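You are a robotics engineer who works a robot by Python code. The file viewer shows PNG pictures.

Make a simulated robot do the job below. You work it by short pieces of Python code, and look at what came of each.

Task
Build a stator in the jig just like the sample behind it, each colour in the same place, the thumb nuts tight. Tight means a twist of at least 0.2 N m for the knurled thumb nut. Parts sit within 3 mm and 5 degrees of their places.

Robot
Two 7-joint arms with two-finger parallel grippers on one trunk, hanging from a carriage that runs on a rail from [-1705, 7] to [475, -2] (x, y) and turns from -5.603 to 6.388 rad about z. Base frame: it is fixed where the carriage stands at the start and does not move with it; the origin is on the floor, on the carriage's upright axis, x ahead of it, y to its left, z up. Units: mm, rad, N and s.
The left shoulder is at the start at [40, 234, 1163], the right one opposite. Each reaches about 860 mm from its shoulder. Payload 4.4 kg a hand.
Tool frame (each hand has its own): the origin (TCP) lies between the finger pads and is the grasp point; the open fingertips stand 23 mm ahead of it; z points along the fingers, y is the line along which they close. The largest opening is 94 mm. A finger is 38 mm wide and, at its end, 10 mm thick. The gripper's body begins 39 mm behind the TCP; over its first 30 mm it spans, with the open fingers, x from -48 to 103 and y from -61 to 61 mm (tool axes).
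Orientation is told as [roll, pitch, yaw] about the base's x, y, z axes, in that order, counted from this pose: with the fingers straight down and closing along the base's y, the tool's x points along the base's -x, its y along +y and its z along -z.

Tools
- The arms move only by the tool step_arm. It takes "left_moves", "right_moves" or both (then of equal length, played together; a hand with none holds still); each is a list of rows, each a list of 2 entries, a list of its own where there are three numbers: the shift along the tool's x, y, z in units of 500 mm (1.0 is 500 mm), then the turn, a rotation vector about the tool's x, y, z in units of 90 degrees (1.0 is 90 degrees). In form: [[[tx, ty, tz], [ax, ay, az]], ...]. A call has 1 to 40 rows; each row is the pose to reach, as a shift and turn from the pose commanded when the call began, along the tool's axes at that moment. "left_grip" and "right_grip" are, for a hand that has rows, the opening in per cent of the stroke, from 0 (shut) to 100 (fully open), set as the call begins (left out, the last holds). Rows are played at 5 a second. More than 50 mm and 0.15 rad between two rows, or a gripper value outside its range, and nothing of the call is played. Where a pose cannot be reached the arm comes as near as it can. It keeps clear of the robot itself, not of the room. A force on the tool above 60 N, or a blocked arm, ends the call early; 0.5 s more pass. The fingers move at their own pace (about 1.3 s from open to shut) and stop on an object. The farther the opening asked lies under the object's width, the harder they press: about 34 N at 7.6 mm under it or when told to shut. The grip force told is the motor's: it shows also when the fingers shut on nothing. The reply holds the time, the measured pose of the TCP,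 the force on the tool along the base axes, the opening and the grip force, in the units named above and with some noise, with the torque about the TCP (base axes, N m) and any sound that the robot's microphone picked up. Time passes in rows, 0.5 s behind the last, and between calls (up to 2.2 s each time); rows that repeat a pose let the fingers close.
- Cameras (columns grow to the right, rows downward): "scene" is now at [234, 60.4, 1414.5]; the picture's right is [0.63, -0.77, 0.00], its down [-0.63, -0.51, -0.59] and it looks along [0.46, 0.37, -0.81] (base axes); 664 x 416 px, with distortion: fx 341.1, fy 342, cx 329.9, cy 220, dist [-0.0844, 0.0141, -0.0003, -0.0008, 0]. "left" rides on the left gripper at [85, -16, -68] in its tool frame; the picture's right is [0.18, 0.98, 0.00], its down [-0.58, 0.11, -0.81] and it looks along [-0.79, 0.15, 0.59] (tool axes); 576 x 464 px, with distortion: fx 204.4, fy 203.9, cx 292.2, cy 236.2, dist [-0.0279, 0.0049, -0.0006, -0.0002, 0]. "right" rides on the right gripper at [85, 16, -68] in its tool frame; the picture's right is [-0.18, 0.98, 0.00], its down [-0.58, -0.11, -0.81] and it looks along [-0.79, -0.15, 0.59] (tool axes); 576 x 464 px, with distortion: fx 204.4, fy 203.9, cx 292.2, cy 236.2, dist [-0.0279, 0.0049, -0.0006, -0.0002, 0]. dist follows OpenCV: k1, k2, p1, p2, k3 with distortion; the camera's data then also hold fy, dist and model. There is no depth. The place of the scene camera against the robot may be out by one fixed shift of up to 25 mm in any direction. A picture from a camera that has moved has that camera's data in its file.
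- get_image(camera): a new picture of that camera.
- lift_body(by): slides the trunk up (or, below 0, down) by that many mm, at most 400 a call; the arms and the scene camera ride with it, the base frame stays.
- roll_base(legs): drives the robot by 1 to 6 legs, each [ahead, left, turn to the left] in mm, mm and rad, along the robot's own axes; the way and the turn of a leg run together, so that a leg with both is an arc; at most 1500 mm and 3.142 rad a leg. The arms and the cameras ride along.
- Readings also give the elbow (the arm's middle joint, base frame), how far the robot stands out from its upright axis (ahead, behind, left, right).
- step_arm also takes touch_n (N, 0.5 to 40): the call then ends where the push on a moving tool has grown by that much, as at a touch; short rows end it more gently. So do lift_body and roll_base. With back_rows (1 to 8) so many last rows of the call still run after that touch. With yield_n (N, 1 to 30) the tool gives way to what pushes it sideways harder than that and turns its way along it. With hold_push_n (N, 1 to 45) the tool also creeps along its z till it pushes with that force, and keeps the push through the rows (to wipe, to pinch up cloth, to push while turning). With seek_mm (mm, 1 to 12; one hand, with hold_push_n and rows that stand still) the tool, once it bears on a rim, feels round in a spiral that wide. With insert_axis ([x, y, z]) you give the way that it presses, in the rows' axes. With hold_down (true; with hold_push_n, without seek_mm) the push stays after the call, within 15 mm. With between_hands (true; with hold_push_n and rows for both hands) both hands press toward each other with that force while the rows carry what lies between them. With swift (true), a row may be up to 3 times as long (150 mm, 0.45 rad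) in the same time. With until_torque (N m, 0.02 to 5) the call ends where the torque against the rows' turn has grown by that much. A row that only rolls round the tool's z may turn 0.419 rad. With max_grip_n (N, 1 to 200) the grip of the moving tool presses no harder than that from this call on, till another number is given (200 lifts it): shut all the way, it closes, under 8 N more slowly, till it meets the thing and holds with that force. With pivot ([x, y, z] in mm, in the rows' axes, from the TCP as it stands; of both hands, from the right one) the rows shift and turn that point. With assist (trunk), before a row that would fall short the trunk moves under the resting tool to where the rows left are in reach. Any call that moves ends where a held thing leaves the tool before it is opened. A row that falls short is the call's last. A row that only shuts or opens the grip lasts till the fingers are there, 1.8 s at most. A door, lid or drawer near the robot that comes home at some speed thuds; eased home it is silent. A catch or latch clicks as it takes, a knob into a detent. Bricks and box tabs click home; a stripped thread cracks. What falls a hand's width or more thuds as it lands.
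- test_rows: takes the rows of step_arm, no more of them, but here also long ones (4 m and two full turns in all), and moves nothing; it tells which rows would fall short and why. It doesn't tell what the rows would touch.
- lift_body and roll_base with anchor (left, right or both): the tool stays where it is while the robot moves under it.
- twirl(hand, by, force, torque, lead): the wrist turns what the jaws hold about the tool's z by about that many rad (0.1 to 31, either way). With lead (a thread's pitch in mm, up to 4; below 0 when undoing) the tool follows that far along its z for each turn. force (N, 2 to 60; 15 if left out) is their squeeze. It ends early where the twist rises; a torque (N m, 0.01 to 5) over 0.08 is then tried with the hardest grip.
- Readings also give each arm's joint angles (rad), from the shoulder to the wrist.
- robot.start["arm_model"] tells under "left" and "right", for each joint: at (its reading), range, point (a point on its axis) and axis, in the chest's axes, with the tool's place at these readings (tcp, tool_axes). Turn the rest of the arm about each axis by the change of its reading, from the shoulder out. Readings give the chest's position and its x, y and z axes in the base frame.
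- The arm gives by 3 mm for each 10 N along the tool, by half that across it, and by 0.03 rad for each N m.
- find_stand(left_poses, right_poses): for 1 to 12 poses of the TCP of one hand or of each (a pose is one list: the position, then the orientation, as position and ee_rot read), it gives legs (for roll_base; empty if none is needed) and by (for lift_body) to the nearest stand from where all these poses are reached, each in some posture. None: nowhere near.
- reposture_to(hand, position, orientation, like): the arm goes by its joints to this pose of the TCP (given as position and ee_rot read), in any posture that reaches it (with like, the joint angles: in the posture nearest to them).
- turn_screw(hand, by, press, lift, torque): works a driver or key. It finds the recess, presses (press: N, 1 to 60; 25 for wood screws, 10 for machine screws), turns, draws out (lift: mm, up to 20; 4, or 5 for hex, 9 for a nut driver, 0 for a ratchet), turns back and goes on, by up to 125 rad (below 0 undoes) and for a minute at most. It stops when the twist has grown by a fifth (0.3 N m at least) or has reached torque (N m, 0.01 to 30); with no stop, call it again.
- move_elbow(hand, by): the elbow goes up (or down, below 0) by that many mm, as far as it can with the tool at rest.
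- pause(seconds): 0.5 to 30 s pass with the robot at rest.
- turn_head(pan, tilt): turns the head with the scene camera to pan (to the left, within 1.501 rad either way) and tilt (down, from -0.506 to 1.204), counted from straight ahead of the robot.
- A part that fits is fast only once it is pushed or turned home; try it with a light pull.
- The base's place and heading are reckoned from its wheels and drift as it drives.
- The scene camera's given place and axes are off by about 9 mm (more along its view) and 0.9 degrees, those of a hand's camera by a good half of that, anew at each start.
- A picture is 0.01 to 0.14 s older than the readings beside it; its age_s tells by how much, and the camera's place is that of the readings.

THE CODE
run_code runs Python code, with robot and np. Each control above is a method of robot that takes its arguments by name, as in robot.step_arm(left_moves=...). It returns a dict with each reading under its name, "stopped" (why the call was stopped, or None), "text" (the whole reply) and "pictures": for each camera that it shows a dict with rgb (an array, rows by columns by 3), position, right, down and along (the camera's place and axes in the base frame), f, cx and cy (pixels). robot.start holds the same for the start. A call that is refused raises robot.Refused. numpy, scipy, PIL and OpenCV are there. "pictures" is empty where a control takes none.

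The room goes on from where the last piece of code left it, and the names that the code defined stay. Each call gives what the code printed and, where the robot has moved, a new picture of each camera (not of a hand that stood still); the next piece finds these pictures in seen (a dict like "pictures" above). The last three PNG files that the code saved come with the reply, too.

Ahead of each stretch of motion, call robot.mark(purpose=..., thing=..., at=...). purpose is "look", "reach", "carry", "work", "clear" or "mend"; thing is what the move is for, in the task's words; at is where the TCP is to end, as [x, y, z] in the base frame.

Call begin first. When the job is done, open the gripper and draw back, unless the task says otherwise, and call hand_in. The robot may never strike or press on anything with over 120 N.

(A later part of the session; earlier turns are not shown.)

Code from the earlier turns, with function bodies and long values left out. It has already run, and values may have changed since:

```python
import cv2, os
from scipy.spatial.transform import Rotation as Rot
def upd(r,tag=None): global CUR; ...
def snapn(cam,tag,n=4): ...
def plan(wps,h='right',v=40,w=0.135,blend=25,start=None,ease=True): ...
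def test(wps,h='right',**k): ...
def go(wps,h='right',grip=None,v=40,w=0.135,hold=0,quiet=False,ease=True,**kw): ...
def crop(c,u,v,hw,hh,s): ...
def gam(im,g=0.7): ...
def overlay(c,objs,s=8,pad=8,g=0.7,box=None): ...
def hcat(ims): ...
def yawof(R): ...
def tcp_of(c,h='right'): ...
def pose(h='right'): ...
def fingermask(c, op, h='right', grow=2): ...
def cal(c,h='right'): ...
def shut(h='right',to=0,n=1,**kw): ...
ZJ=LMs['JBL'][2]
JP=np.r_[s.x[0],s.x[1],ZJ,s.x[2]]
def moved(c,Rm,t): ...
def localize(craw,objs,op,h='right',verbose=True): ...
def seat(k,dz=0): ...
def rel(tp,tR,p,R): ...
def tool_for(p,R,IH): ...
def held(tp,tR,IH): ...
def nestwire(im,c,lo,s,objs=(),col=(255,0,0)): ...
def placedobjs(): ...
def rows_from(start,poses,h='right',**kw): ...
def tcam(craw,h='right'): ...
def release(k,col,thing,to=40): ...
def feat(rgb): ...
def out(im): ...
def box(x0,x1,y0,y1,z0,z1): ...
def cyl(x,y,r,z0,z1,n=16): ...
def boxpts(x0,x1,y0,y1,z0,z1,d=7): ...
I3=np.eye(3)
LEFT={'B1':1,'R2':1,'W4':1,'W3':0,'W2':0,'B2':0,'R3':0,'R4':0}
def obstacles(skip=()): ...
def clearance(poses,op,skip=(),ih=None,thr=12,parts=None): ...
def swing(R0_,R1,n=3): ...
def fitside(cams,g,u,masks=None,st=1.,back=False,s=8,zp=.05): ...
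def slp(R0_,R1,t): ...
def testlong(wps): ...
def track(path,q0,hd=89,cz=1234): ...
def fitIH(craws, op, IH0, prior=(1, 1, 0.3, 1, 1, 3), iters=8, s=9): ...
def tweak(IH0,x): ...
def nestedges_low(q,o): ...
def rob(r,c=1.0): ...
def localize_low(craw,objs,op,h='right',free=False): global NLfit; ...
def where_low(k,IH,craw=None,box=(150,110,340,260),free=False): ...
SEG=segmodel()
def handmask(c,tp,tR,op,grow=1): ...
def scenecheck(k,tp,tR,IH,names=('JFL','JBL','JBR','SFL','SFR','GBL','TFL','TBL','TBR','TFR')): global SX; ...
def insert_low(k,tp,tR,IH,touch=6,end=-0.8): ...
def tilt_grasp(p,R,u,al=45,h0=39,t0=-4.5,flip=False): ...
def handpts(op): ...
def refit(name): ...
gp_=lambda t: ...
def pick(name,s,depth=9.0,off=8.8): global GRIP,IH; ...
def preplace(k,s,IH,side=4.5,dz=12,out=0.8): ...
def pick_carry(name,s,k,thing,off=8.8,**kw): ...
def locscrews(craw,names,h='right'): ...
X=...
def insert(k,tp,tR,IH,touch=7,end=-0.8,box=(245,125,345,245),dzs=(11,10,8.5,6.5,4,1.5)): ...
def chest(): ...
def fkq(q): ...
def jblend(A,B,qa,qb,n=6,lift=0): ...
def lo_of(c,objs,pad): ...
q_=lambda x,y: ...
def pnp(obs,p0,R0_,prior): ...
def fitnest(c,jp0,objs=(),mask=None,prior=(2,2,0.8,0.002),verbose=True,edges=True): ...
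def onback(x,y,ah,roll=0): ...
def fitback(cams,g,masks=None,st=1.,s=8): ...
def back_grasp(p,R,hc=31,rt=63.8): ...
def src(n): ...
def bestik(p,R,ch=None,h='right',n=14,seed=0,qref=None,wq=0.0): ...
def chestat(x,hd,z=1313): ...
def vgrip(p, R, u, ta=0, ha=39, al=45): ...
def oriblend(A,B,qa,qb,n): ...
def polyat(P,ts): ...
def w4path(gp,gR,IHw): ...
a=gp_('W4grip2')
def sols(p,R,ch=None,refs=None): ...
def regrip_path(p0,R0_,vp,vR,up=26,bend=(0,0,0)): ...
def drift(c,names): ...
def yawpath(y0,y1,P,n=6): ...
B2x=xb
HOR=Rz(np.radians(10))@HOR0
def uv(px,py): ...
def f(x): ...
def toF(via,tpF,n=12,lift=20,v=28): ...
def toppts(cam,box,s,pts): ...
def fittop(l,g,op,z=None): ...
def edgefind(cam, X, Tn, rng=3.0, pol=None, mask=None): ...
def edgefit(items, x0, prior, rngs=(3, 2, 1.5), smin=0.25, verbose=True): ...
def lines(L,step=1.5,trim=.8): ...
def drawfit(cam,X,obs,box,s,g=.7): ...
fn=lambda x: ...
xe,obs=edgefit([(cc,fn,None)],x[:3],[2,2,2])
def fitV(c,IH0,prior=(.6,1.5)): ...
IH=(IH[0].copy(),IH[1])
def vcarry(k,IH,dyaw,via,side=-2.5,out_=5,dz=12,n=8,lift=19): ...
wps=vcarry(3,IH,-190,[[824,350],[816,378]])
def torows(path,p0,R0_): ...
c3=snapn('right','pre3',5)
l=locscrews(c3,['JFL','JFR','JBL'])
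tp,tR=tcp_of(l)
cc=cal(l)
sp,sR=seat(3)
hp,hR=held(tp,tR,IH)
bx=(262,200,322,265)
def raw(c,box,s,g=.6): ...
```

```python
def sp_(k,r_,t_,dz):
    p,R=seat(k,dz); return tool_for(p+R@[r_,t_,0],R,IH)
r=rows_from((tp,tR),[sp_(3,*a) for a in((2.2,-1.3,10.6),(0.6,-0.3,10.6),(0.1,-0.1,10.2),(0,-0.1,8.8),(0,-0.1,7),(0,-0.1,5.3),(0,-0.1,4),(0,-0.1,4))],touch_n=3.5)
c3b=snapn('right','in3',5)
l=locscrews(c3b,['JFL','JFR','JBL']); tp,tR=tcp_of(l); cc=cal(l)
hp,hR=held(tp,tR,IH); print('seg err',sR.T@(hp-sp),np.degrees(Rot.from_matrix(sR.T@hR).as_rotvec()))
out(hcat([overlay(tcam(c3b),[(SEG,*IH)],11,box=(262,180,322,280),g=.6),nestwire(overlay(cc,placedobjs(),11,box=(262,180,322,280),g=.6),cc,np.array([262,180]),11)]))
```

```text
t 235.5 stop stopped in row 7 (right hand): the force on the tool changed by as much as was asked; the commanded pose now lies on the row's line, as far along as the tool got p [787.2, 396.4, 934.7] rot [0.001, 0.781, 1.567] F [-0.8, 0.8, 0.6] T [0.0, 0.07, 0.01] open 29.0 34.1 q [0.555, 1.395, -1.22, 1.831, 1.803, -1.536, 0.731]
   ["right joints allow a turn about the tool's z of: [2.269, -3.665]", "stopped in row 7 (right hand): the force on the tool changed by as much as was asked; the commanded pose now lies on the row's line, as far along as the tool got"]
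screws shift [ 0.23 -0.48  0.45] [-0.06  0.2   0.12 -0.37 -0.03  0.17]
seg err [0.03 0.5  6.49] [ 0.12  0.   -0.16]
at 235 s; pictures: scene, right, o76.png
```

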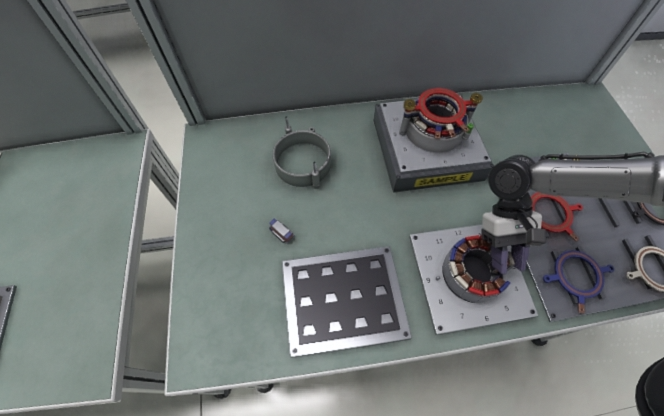

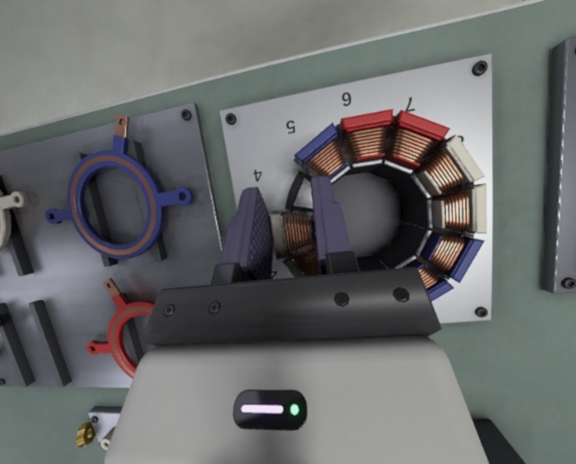

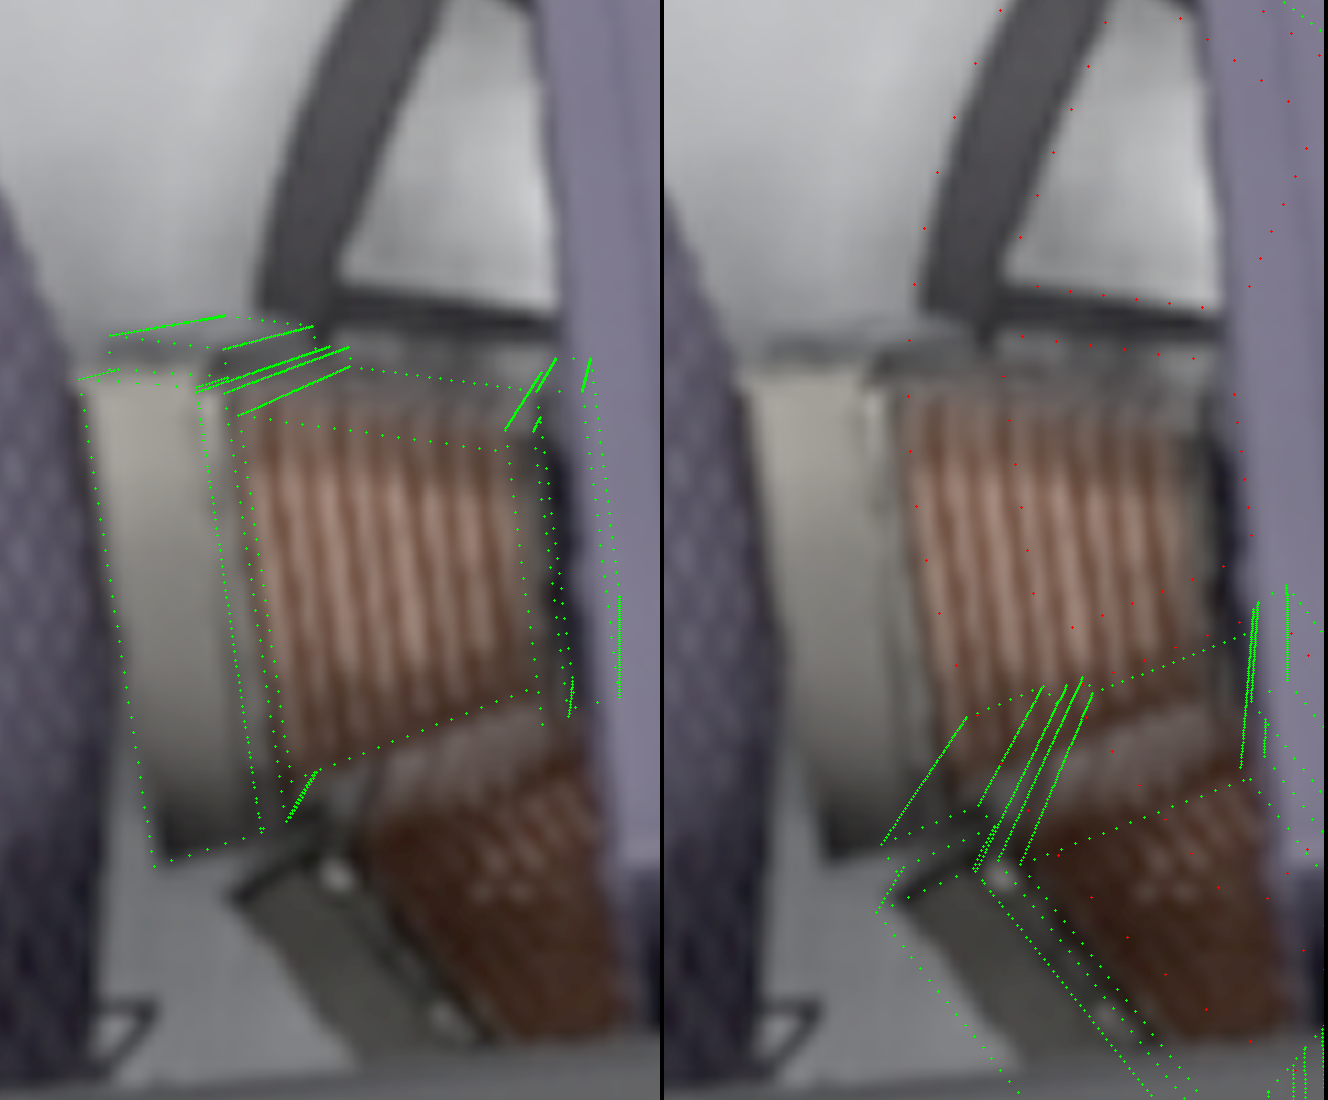

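```python
LIP=lines([((62.3,-12.5,57.0),(62.3,12.5,57.0))],step=2); LIP=(LIP[0]-[47,0,0],LIP[1])
INN=lines([((35.4,-8,47.4),(35.4,8,47.4))],step=2); INN=(INN[0]-[47,0,0],INN[1])
def ringfit(cam,ks,mask=None,nest=None,prior=(2,2,1.0),inn=()):
    X=[];T=[]
    for k in ks: p,R=seat(k); X.append(LIP[0]@R.T+p); T.append(LIP[1]@R.T)
    for k in inn: p,R=seat(k); X.append(INN[0]@R.T+p); T.append(INN[1]@R.T)
    if nest:
        a=np.radians(np.arange(*nest,1.5)); X.append(JP[:3]+np.c_[63.9*np.cos(a),63.9*np.sin(a),a*0+8]); T.append(np.c_[-np.sin(a),np.cos(a),a*0])
    X=np.vstack(X);T=np.vstack(T); fn=lambda x:(X+x,T)
    x,obs=edgefit([(cam,fn,mask)],[0,0,0],prior); return x,obs,X+x
m=fingermask(cc,29,grow=3)
x,obs,X=ringfit(cc,[5,6,7,8,9,10],m,nest=(-38,-15),inn=[5,6,7])
out(drawfit(cc,X,obs,(262,100,500,300),7))
# each lip's own radial offset
for k in [2,5,6,7,8,9,10]:
    p,R=seat(k); L=LIP if k!=2 else (LIP[0][:5],LIP[1][:5]); fn=lambda y:((L[0]+[y[0],0,0])@R.T+p,L[1]@R.T); print(k,edgefit([(cc,fn,None)],[0],[3],verbose=False)[0])
a=np.radians(np.arange(-38,-15,1.5)); fn=lambda y:(JP[:3]+np.c_[y[0]*np.cos(a),y[0]*np.sin(a),a*0+8],np.c_[-np.sin(a),np.cos(a),a*0]); print('nest R',edgefit([(cc,fn,None)],[63.9],[3],verbose=False)[0])
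l2=localize(c3b,placedobjs()+[(SEG,hp,hR)],29); print(sR.T@(held(*tcp_of(l2),IH)[0]-sp))
```

```text
Traceback (most recent call last):
  File "code152", line 12, in <module>
    x,obs,X=ringfit(cc,[5,6,7,8,9,10],m,nest=(-38,-15),inn=[5,6,7])
            ~~~~~~~^^^^^^^^^^^^^^^^^^^^^^^^^^^^^^^^^^^^^^^^^^^^^^^^
  File "code152", line 10, in ringfit
    x,obs=edgefit([(cam,fn,mask)],[0,0,0],prior); return x,obs,X+x
          ~~~~~~~^^^^^^^^^^^^^^^^^^^^^^^^^^^^^^^
  File "code144", line 25, in edgefit
    obs=[edgefind(cam,*fn(x),rng=rng,mask=m) for cam,fn,m in items]
         ~~~~~~~~^^^^^^^^^^^^^^^^^^^^^^^^^^^
  File "code144", line 19, in edgefind
    ui=np.clip(np.round(u).astype(int),0,[W-1,H-1]); ok&=~mask[ui[:,1],ui[:,0]]
                                                     ^^^^^^^^^^^^^^^^^^^^^^^^^^
numpy._core._exceptions._UFuncOutputCastingError: Cannot cast ufunc 'bitwise_and' output from dtype('uint8') to dtype('bool') with casting rule 'same_kind'
at 235 s; pictures: none, as the robot has not moved
```

```python
m=fingermask(cc,29,grow=3)>0; print(m.mean())
x,obs,X=ringfit(cc,[5,6,7,8,9,10],m,nest=(-38,-15),inn=[5,6,7])
out(drawfit(cc,X,obs,(262,100,500,300),7))
for k in [2,5,6,7,8,9,10]:
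    p,R=seat(k); L=LIP if k!=2 else (LIP[0][:5],LIP[1][:5]); fn=lambda y:((L[0]+[y[0],0,0])@R.T+p,L[1]@R.T); print(k,edgefit([(cc,fn,None)],[0],[3],verbose=False)[0])
a=np.radians(np.arange(-38,-15,1.5)); fn=lambda y:(JP[:3]+np.c_[y[0]*np.cos(a),y[0]*np.sin(a),a*0+8],np.c_[-np.sin(a),np.cos(a),a*0]); print('nest R',edgefit([(cc,fn,None)],[63.9],[3],verbose=False)[0])
l2=localize(c3b,placedobjs()+[(SEG,hp,hR)],29); print(sR.T@(held(*tcp_of(l2),IH)[0]-sp))
```

```text
0.5435337344348659
edgefit [ 0.33  0.09 -0.13] n 6 med|r| 0.01
Traceback (most recent call last):
  File "code153", line 3, in <module>
    out(drawfit(cc,X,obs,(262,100,500,300),7))
        ~~~~~~~^^^^^^^^^^^^^^^^^^^^^^^^^^^^^^
  File "code144", line 42, in drawfit
    for u,st in zip(obs[0],obs[2]):
                           ~~~^^^
IndexError: list index out of range
at 235 s; pictures: none, as the robot has not moved
```

```python
def hmask(cam,op,grow=3): return ~(fingermask(cam,op,grow=grow)>0)
m=hmask(cc,29)
x,obs,X=ringfit(cc,[5,6,7,8,9,10],m,nest=(-38,-15),inn=[5,6,7])
out(drawfit(cc,X,obs[0],(262,100,500,300),7))
for k in [2,5,6,7,8,9,10]:
    p,R=seat(k); L=LIP if k!=2 else (LIP[0][:5],LIP[1][:5]); fn=lambda y:((L[0]+[y[0],0,0])@R.T+p,L[1]@R.T); print(k,edgefit([(cc,fn,None)],[0],[3],verbose=False)[0])
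a=np.radians(np.arange(-38,-15,1.5)); fn=lambda y:(JP[:3]+np.c_[y[0]*np.cos(a),y[0]*np.sin(a),a*0+8],np.c_[-np.sin(a),np.cos(a),a*0]); print('nest R',edgefit([(cc,fn,None)],[63.9],[3],verbose=False)[0])
l2=localize(c3b,placedobjs()+[(SEG,hp,hR)],29); print(sR.T@(held(*tcp_of(l2),IH)[0]-sp))
```

```text
edgefit [-0.42 -0.26 -1.12] n 105 med|r| 0.19
2 [-1.22]
5 [-0.14]
6 [-0.13]
7 [-0.]
8 [-0.2]
9 [-0.56]
10 [-0.46]
nest R [63.28]
nest [ 0.13 -0.57  0.38] -0.13 n 23 screws {'JFL': [-0.1, 0.0], 'JFR': [0.2, -0.4]}
[0.14 0.55 6.56]
at 235 s; pictures: o77.png
```

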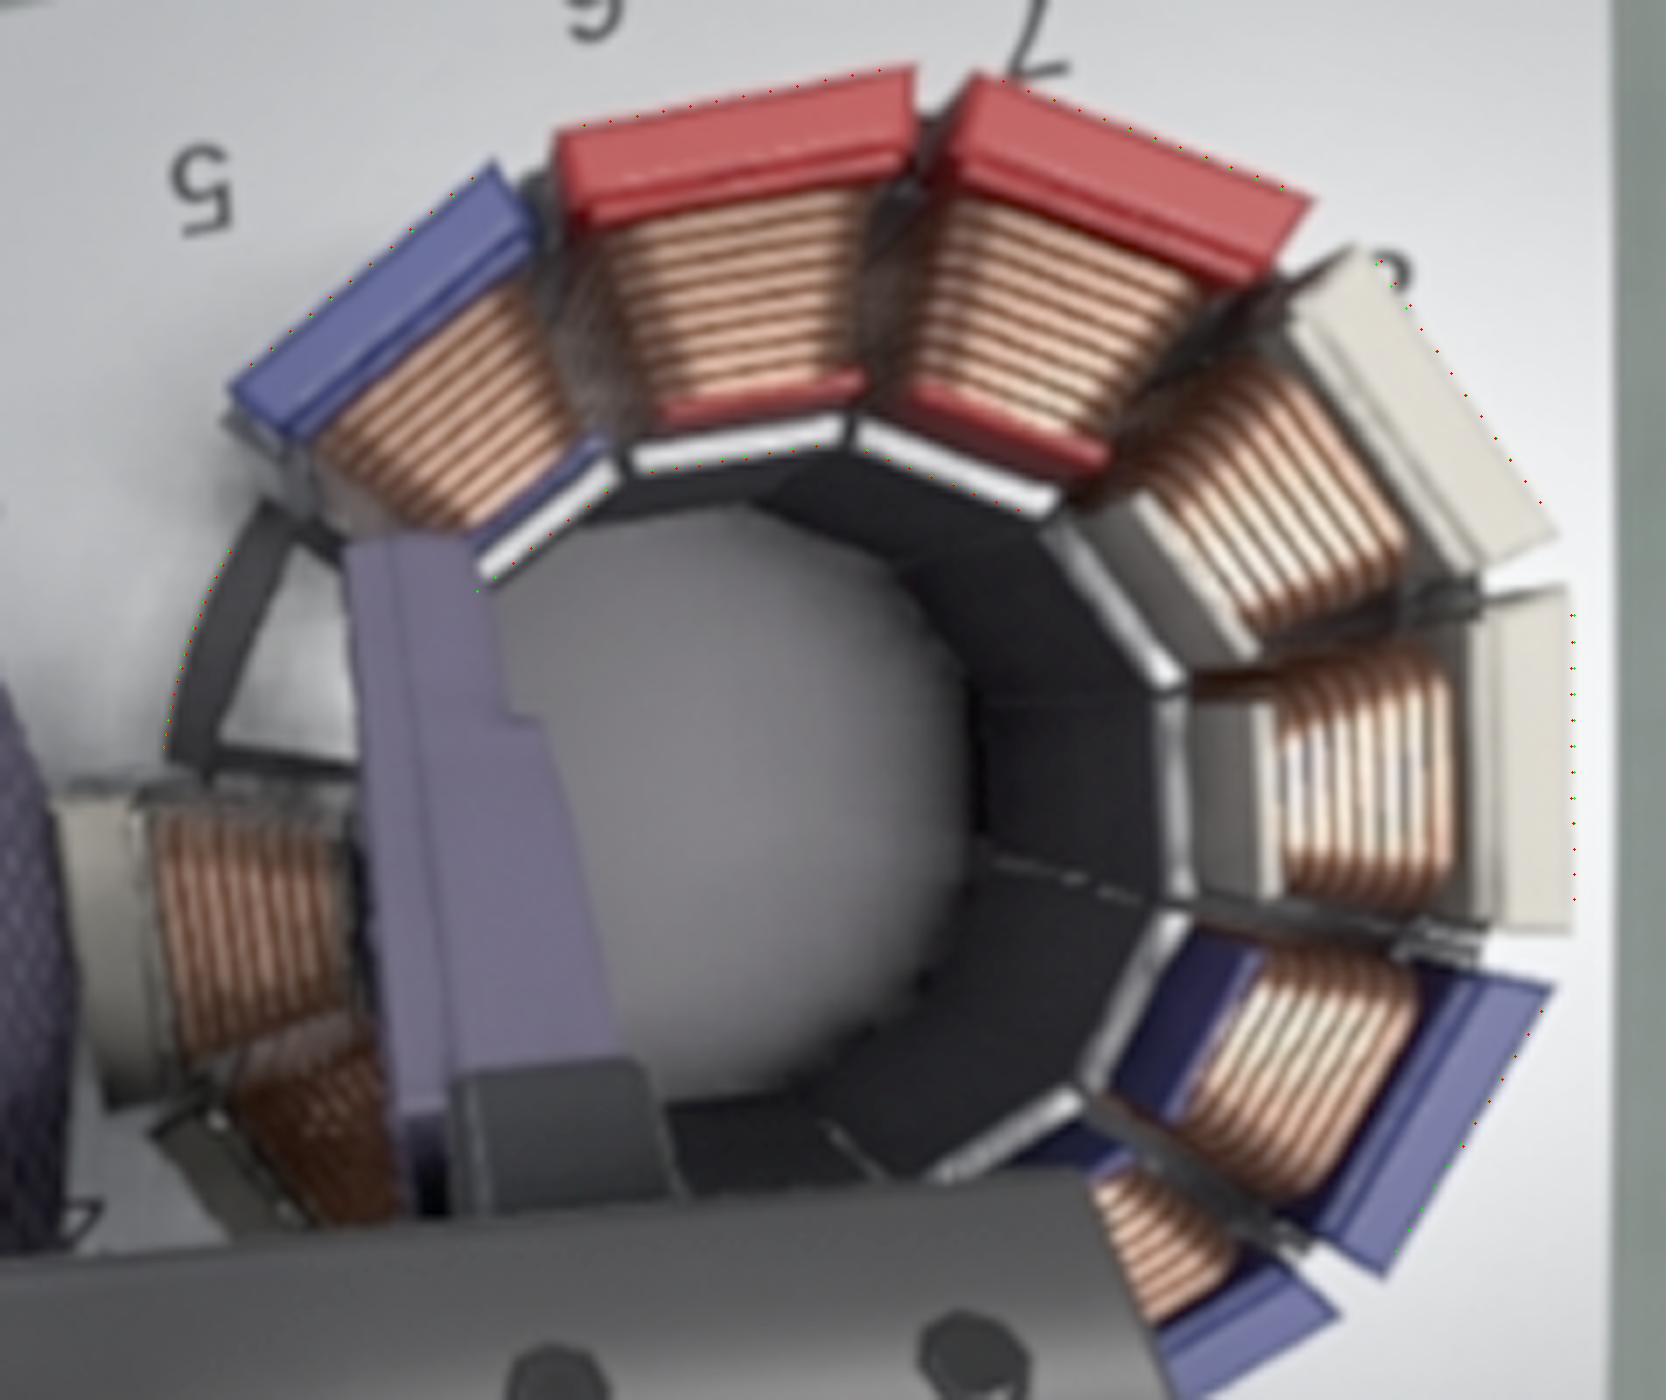

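```python
p0,R0_=pose()
r=rows_from((p0,R0_),[(p0+sR@np.array(a),R0_) for a in((-.2,-.3,1.0),(-.6,-.85,1.0),(-.6,-.85,0),(-.6,-.85,-1.4),(-.6,-.85,-2.8),(-.6,-.85,-3.8),(-.6,-.85,-3.8))],touch_n=5)
def whereV(k,tag,ks,nest=None,scr=('JFL','JFR','JBL'),inn=()):
    c=snapn('right',tag,5); l=locscrews(c,list(scr)); cc=cal(l); x,obs,X=ringfit(cc,ks,hmask(cc,29),nest=nest,inn=inn); l=moved(l,I3,-x); cc=cal(l)
    tp,tR=tcp_of(l); sp,sR=seat(k); hp,hR=held(tp,tR,IH); print('seg err',sR.T@(hp-sp),np.degrees(Rot.from_matrix(sR.T@hR).as_rotvec()))
    out(hcat([overlay(tcam(c),[(SEG,*IH)],11,box=(262,180,322,280),g=.6),nestwire(overlay(cc,placedobjs(),11,box=(262,180,322,280),g=.6),cc,np.array([262,180]),11)])); return tp,tR
tp,tR=whereV(3,'in3b',[5,6,7,8,9,10],nest=(-38,-15),inn=[5,6,7])
```

```text
t 237.1 stop None p [785.9, 394.4, 931.4] rot [0.0, 0.781, 1.565] F [0.6, -0.6, -1.7] T [0.0, -0.04, 0.0] open 29.0 33.7 q [0.55, 1.389, -1.223, 1.827, 1.796, -1.529, 0.733]
   ["right joints allow a turn about the tool's z of: [2.269, -3.665]"]
screws shift [-0.66 -1.02  1.19] [-0.18  0.18 -0.   -0.15  0.18  0.02]
edgefit [-0.27 -0.4  -1.13] n 104 med|r| 0.2
seg err [-0.12 -0.64  3.69] [ 0.17 -0.02 -0.26]
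at 237 s; pictures: scene, right, o78.png
```

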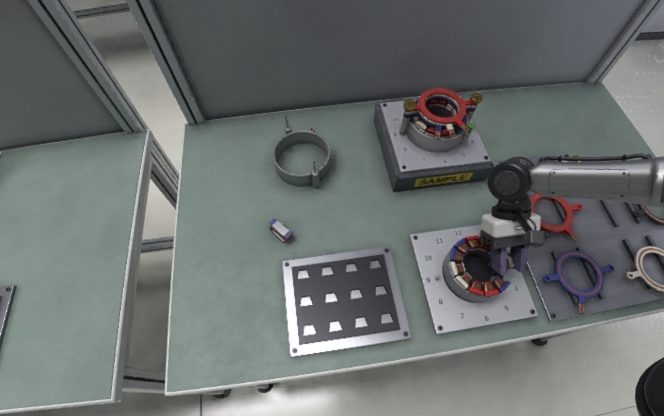

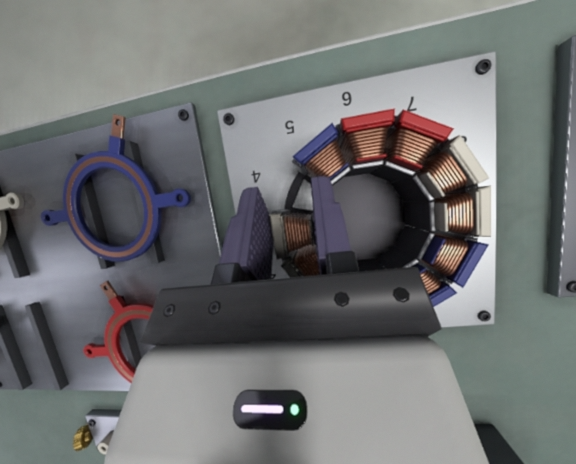

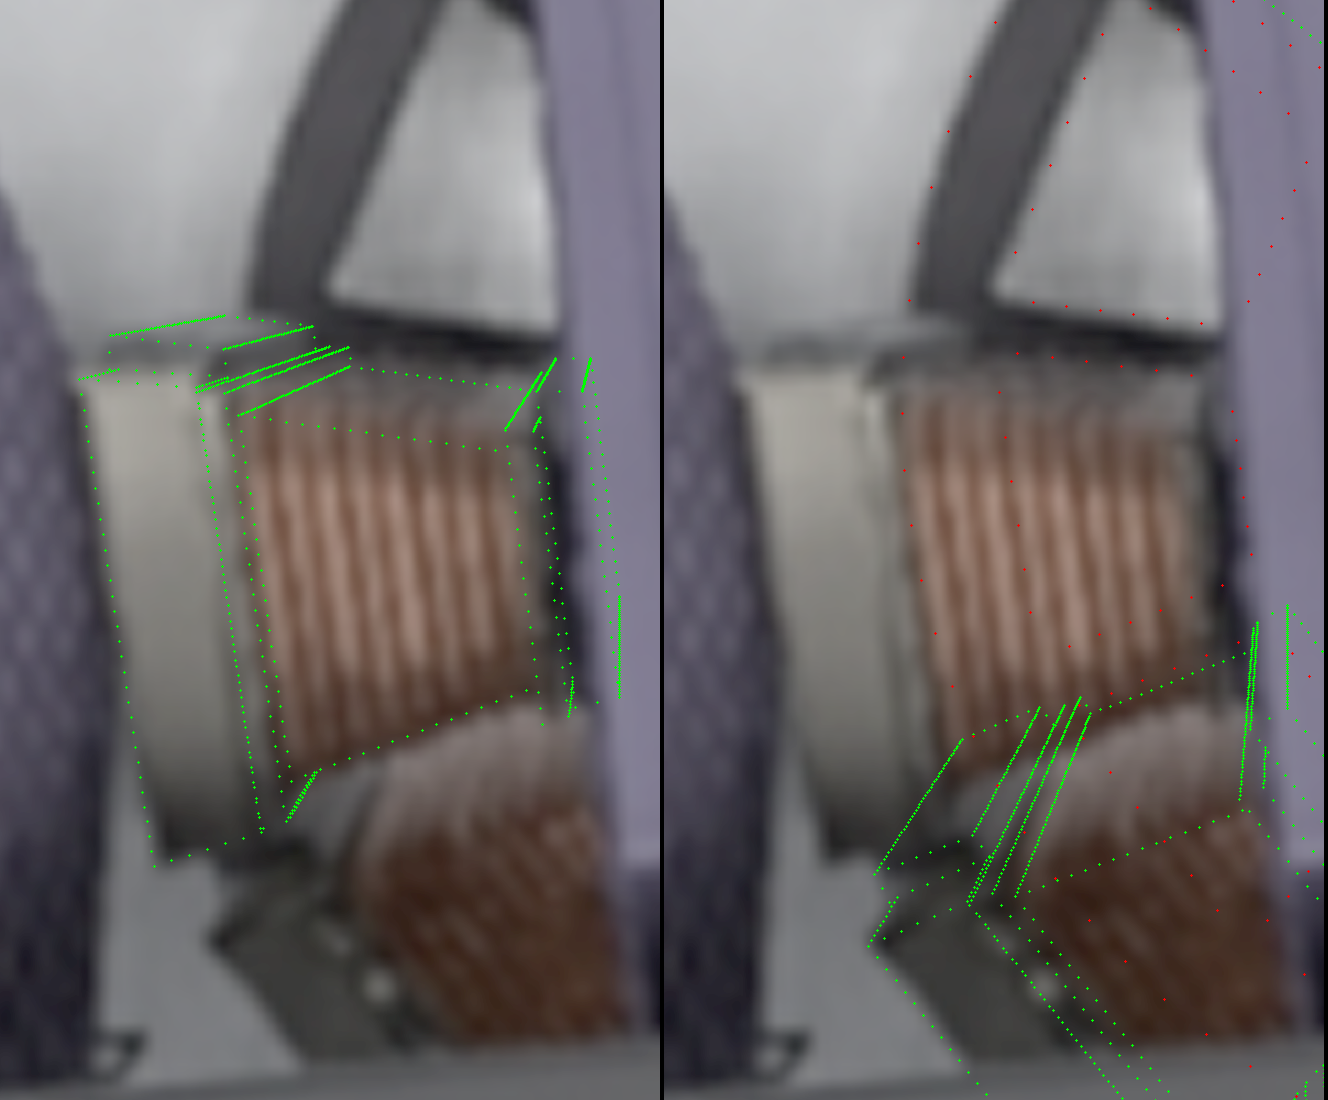

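```python
release(3,'W','white segment',to=35.5)
c=snapn('right','rel3',5); l=locscrews(c,['JFL','JFR','JBL']); cc=cal(l); x,obs,X=ringfit(cc,[5,6,7,8,9,10],hmask(cc,35.5),nest=(-38,-15),inn=[5,6,7]); cc=cal(moved(l,I3,-x))
out(overlay(cc,placedobjs(),11,box=(255,180,330,280),g=.6))
gb=back_grasp(*onback(*B2x[:3],0),hc=40,rt=64.3); print(gb[0],yawof(gb[1]))
p0,R0_=pose()
A=(p0+[0,4,32],R0_); B=(gb[0]+[0,0,60],gb[1])
ob=oriblend(A,B,CUR['right_joint angles'],[1.27,0.34,-1.7,1.2,1.44,-1.2,-2.43],10)
P=polyat([A[0],[770,420,1000],[600,510,1000],[400,565,965],B[0]],np.linspace(0,1,11))
wps=[(*A,14)]+[(P[i],ob[i][1]) for i in range(1,10)]+[B,(gb[0]+[0,0,36],gb[1],18)]
clearance(plan(wps,w=.145),42,thr=15); rr=test(wps,w=.145)
```

```text
t 237.9 stop None p [785.8, 394.4, 931.3] rot [0.0, 0.781, 1.565] F [-0.4, -0.9, 0.0] T [0.01, 0.0, -0.01] open 35.3 0.1 q [0.55, 1.389, -1.223, 1.827, 1.796, -1.529, 0.733]
   ["right joints allow a turn about the tool's z of: [2.269, -3.665]"]
screws shift [-0.69 -0.95  1.24] [-0.16  0.18 -0.01 -0.14  0.17 -0.  ]
edgefit [-0.26 -0.41 -1.14] n 102 med|r| 0.2
[336.19 569.17 873.31] -51.48935348822257
{('finger', 'p6'): (12.1, 0), ('finger', 'p1'): (10.6, 0), ('finger', 'p5'): (4.8, 0), ('finger', 'p2'): (7.1, 0), ('finger', 'p3'): (5.4, 0), ('finger', 'B2'): (11.7, 32)}
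33 rows: every row is in reach
at 238 s; pictures: scene, right, o79.png
```

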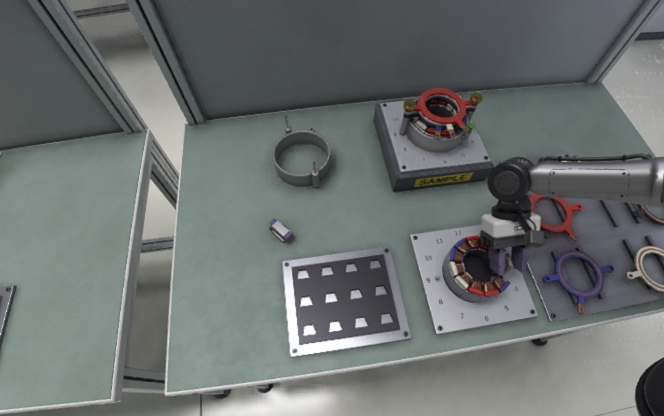

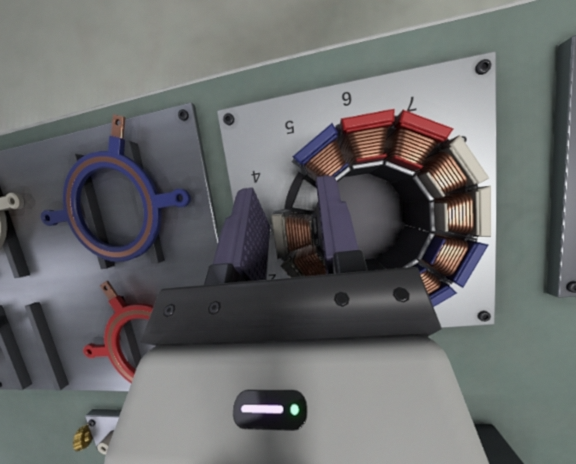

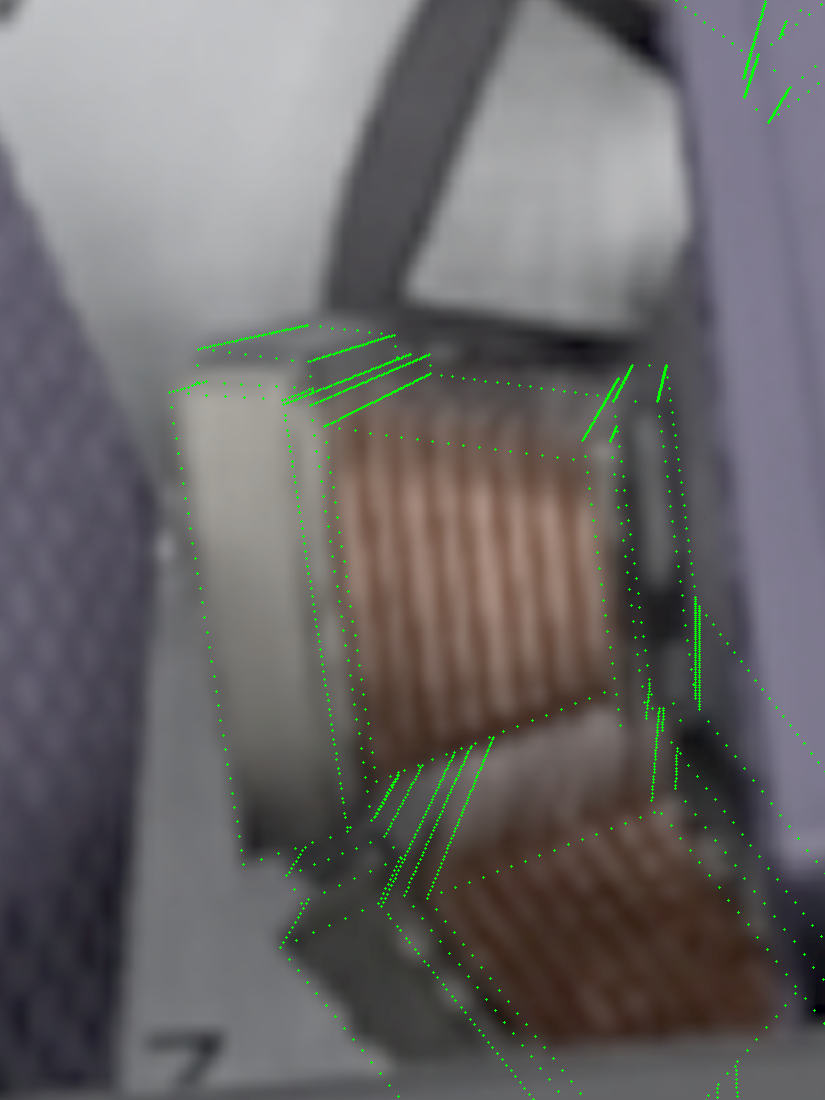

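```python
robot.mark(purpose='reach',thing='blue segment lying on its back',at=list(gb[0]))
r=go(wps,w=.145)
c=snapn('right','B2pre',4); cc=cal(c); drift(cc,['TBL'])
x,im=fitback([cc],np.array(B2x),masks=[fingermask(cc,35.5,grow=1)],s=10); print(x-B2x); out(im)
s4=snapn('scene','s11',5); out(gam(crop(s4,478,265,50,45,10),.8))
```

```text
t 244.9 stop None p [335.4, 569.7, 909.0] rot [-0.004, -0.003, -0.896] F [-0.1, -0.2, -0.6] T [-0.03, 0.0, 0.0] open 35.3 0.0 q [1.035, 0.346, -1.358, 1.251, 1.091, -1.431, -2.525]
   ["right joints allow a turn about the tool's z of: [6.283, -0.524]"]
   TBL [-5.87 -2.19]
back [343.67 560.14 128.87  -3.13] [0.28]
[ 0.    0.36  0.36 -0.27]
at 245 s; pictures: scene, right, o80.png, o81.png
```

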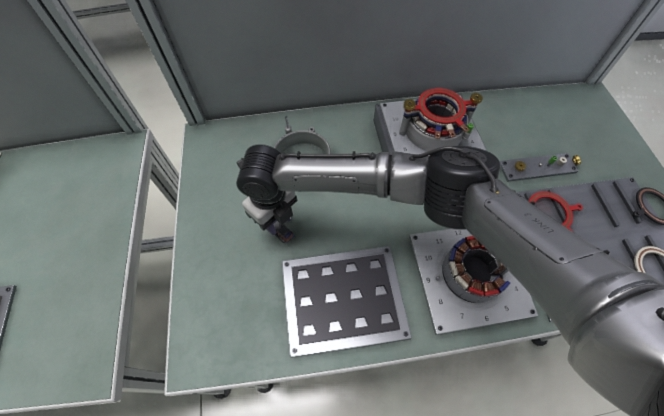

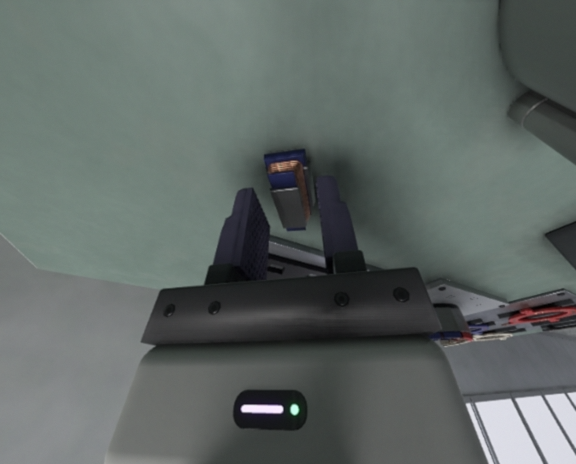

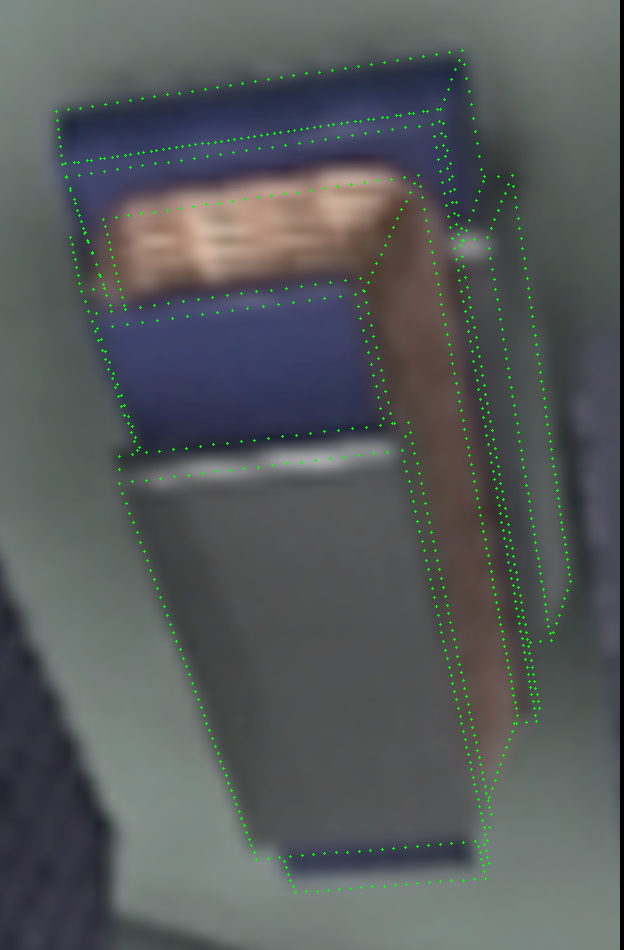

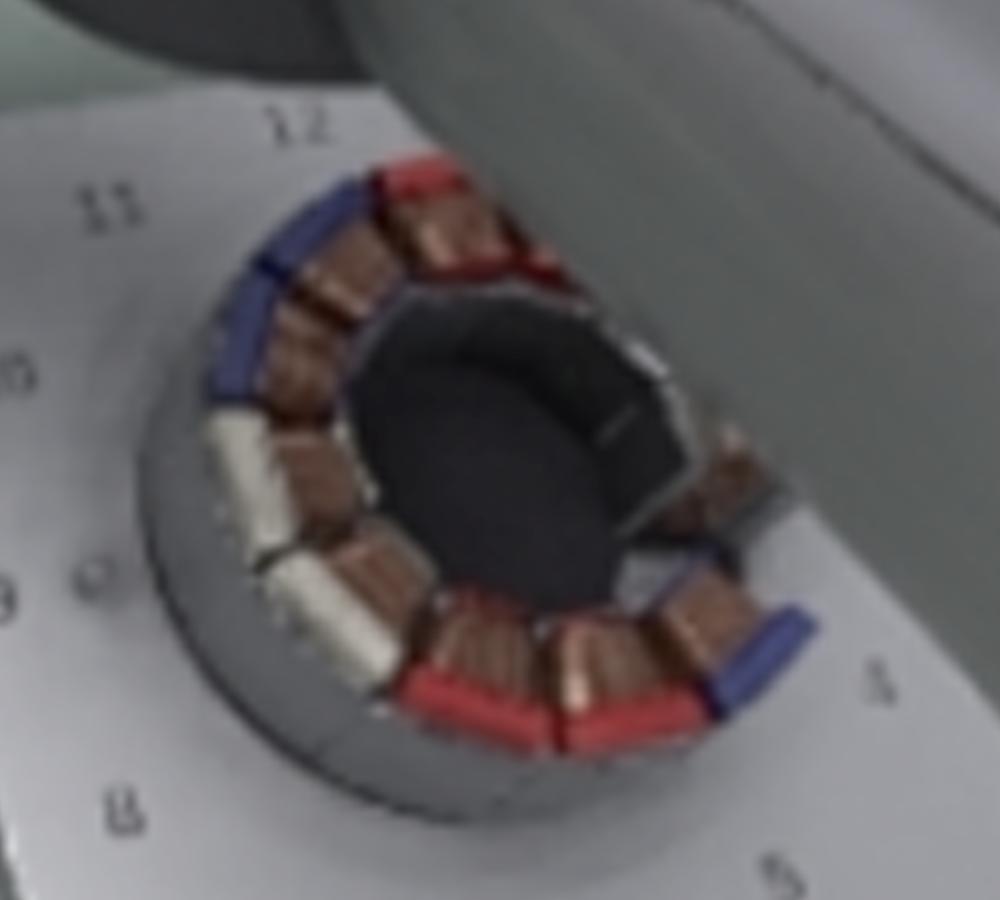

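```python
B2x=x; pb,Rb=onback(*B2x); pb0,Rb0=onback(*B2x[:3],0)
gp,gR=back_grasp(pb0,Rb0,hc=40,rt=64.3); d=(pb+Rb@[15.5,0,28])-(pb0+Rb0@[15.5,0,28]); gp[:2]+=d[:2]
p0,R0_=pose()
r=rows_from((p0,R0_),[(gp+[0,0,dz],gR) for dz in (31,26,21,16,11,7,4,2,0.5,-0.6,-1.4,-1.4)],touch_n=4,right_grip=42/94*100)
r=shut(); LEFT.pop('B2',None)
cg=snapn('right','B2grip',4); p0,R0_=pose()
r=go([(p0+[0,0,14],R0_,5)])
cu=snapn('right','B2up',4)
out(hcat([gam(crop(cg,292,228,40,52,8),.6),gam(crop(cu,292,228,40,52,8),.6)]))
```

```text
t 247.4 stop None p [336.8, 568.0, 872.3] rot [0.001, 0.004, -0.895] F [-0.1, -0.7, 2.0] T [-0.1, -0.02, 0.05] open 42.2 0.0 q [1.004, 0.316, -1.396, 1.169, 1.073, -1.351, -2.55]
   ["right joints allow a turn about the tool's z of: [6.283, -0.524]"]
t 248.2 stop None p [335.8, 568.3, 872.5] rot [-0.001, 0.002, -0.893] F [-0.3, -1.7, 3.2] T [0.02, 0.0, 0.01] open 31.7 33.8 q [1.004, 0.314, -1.396, 1.166, 1.075, -1.351, -2.553]
   ["right joints allow a turn about the tool's z of: [6.283, -0.524]"]
t 249.7 stop None p [335.0, 569.0, 885.5] rot [-0.001, 0.002, -0.895] F [0.3, 0.6, -2.5] T [0.01, 0.02, -0.01] open 31.7 33.3 q [1.018, 0.325, -1.389, 1.199, 1.082, -1.375, -2.538]
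   ["right joints allow a turn about the tool's z of: [6.283, -0.524]"]
at 250 s; pictures: scene, right, o82.png
```

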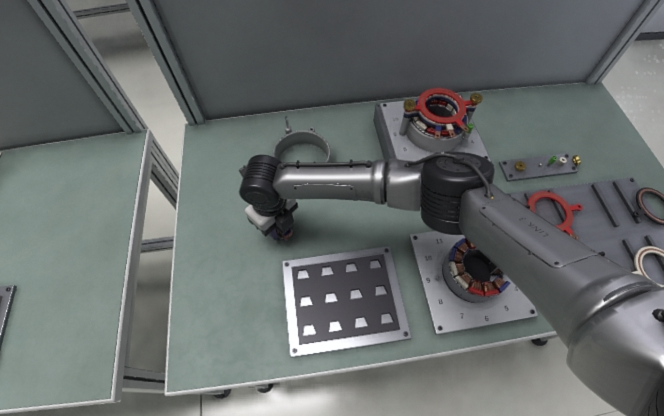

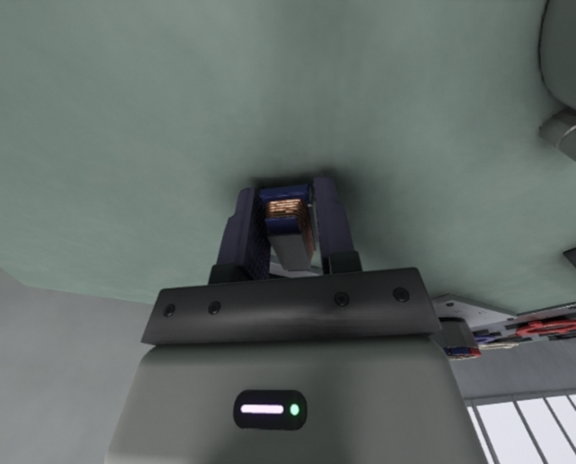

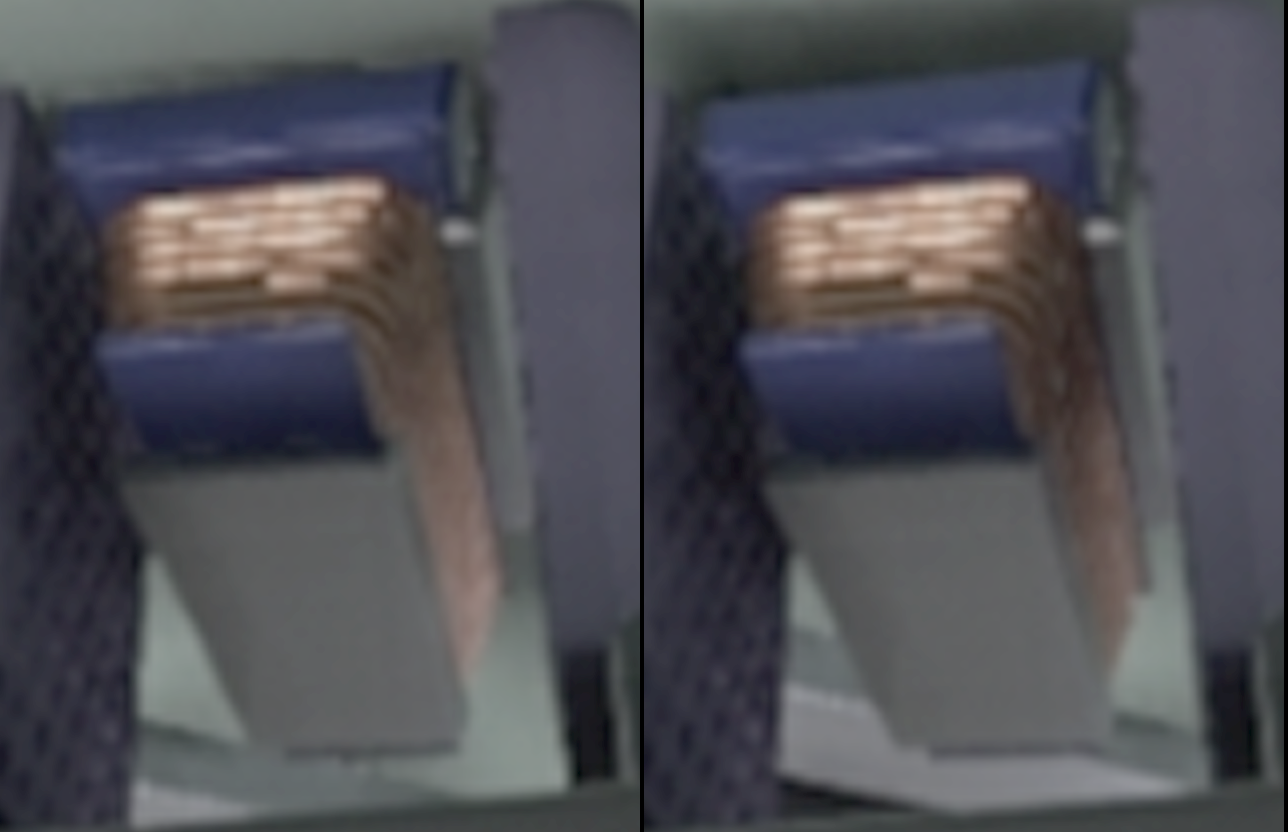

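```python
IHw=(np.array([-40.5,0.0,5.0]),rel(gp,gR,pb0,Rb0)[1]); tpF=np.array([822,312,ZJ+40.5])
wps=toF([[420,560,905],[560,556,922],[660,553,945],[770,545,975],[850,490,985],[862,410,972],[848,344,953]],tpF,n=16,lift=8,v=30)
path=plan(wps); clearance(path+[(tpF,HOR)],31.7,ih=IHw,thr=22); rr=test(wps)
ps,Rs=held(tpF,HOR,IHw); vp,vR=vgrip(ps,Rs,1,0,38.5); clearance([(vp,vR)],38,thr=15)
IHv=rel(vp,vR,ps,Rs)
for dz,o in((5,0),(11,0),(12,6)):
    p,R=seat(4,dz); clearance([tool_for(p+R@[o,0,0],R,IHv)],29.2,ih=IHv,thr=8)
```

```text
{('finger', 'table'): (15.0, 0), ('held', 'table'): (12.0, 31), ('body', 'p11'): (15.4, 17), ('body', 'p10'): (20.2, 16), ('body', 'p12'): (16.6, 17), ('body', 'p1'): (17.0, 18), ('body', 'p2'): (17.1, 20), ('body', 'p3'): (18.5, 21), ('rail', 'p3'): (19.2, 23), ('finger', 'p3'): (21.2, 26), ('finger', 'p5'): (17.8, 27), ('body', 'ringplate'): (14.2, 31), ('rail', 'ringplate'): (4.5, 31), ('body', 'table'): (4.5, 31), ('held', 'jig'): (0.0, 31), ('finger', 'ringplate'): (12.8, 31), ('finger', 'jig'): (20.5, 31), ('rail', 'jig'): (14.5, 31)}
31 rows: every row is in reach
{('finger', 'p5'): (8.2, 0)}
{('finger', 'p6'): (7.1, 0), ('finger', 'p5'): (1.1, 0), ('finger', 'p2'): (6.9, 0), ('finger', 'p3'): (0.9, 0), ('held', 'jig'): (-3.0, 0), ('held', 'p5'): (0.7, 0), ('held', 'p3'): (0.7, 0)}
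{('finger', 'p5'): (2.9, 0), ('finger', 'p3'): (2.9, 0), ('held', 'jig'): (3.0, 0), ('held', 'p5'): (0.7, 0), ('held', 'p3'): (0.7, 0)}
{('finger', 'p5'): (3.0, 0), ('finger', 'p3'): (3.1, 0), ('held', 'jig'): (4.0, 0), ('held', 'p5'): (3.0, 0), ('held', 'p3'): (3.0, 0)}
at 250 s; pictures: scene
```

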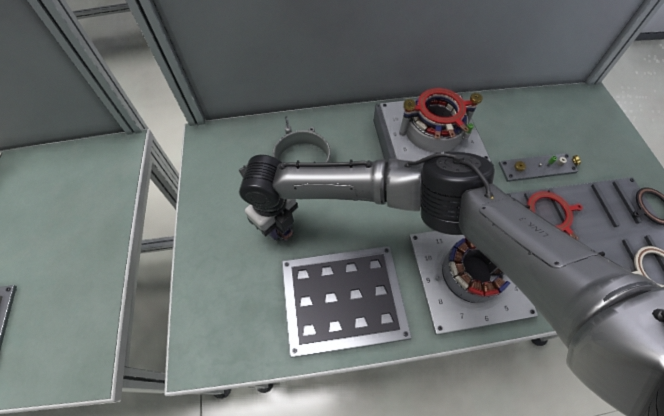

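```python
wps=toF([[420,560,905],[560,558,930],[660,555,958],[770,548,988],[852,492,995],[864,410,980],[849,344,957]],tpF,n=16,lift=8,v=30)
clearance(plan(wps),31.7,ih=IHw,thr=22)
robot.mark(purpose='carry',thing='blue segment: stand it upright',at=list(tpF))
r=go(wps); c=snapn('right','F3',4)
out(hcat([gam(crop(cu,292,228,40,52,8),.6),gam(crop(c,292,228,40,52,8),.7)]))
```

```text
{('finger', 'table'): (15.1, 0), ('held', 'table'): (15.5, 0), ('rail', 'p3'): (21.3, 24), ('finger', 'p3'): (21.7, 26), ('finger', 'p5'): (18.0, 27), ('body', 'ringplate'): (14.2, 30), ('rail', 'ringplate'): (13.5, 30), ('body', 'table'): (13.5, 30), ('held', 'jig'): (9.0, 30), ('finger', 'ringplate'): (19.5, 30)}
t 256.3 stop None p [821.5, 311.4, 914.1] rot [1.565, 1.563, 0.169] F [0.3, -0.1, -2.3] T [-0.04, 0.02, -0.02] open 31.7 34.1 q [0.223, 1.29, -1.977, 1.986, -1.403, -1.913, -0.644]
   ["right joints allow a turn about the tool's z of: [3.665, -2.269]"]
at 256 s; pictures: scene, right, o83.png
```

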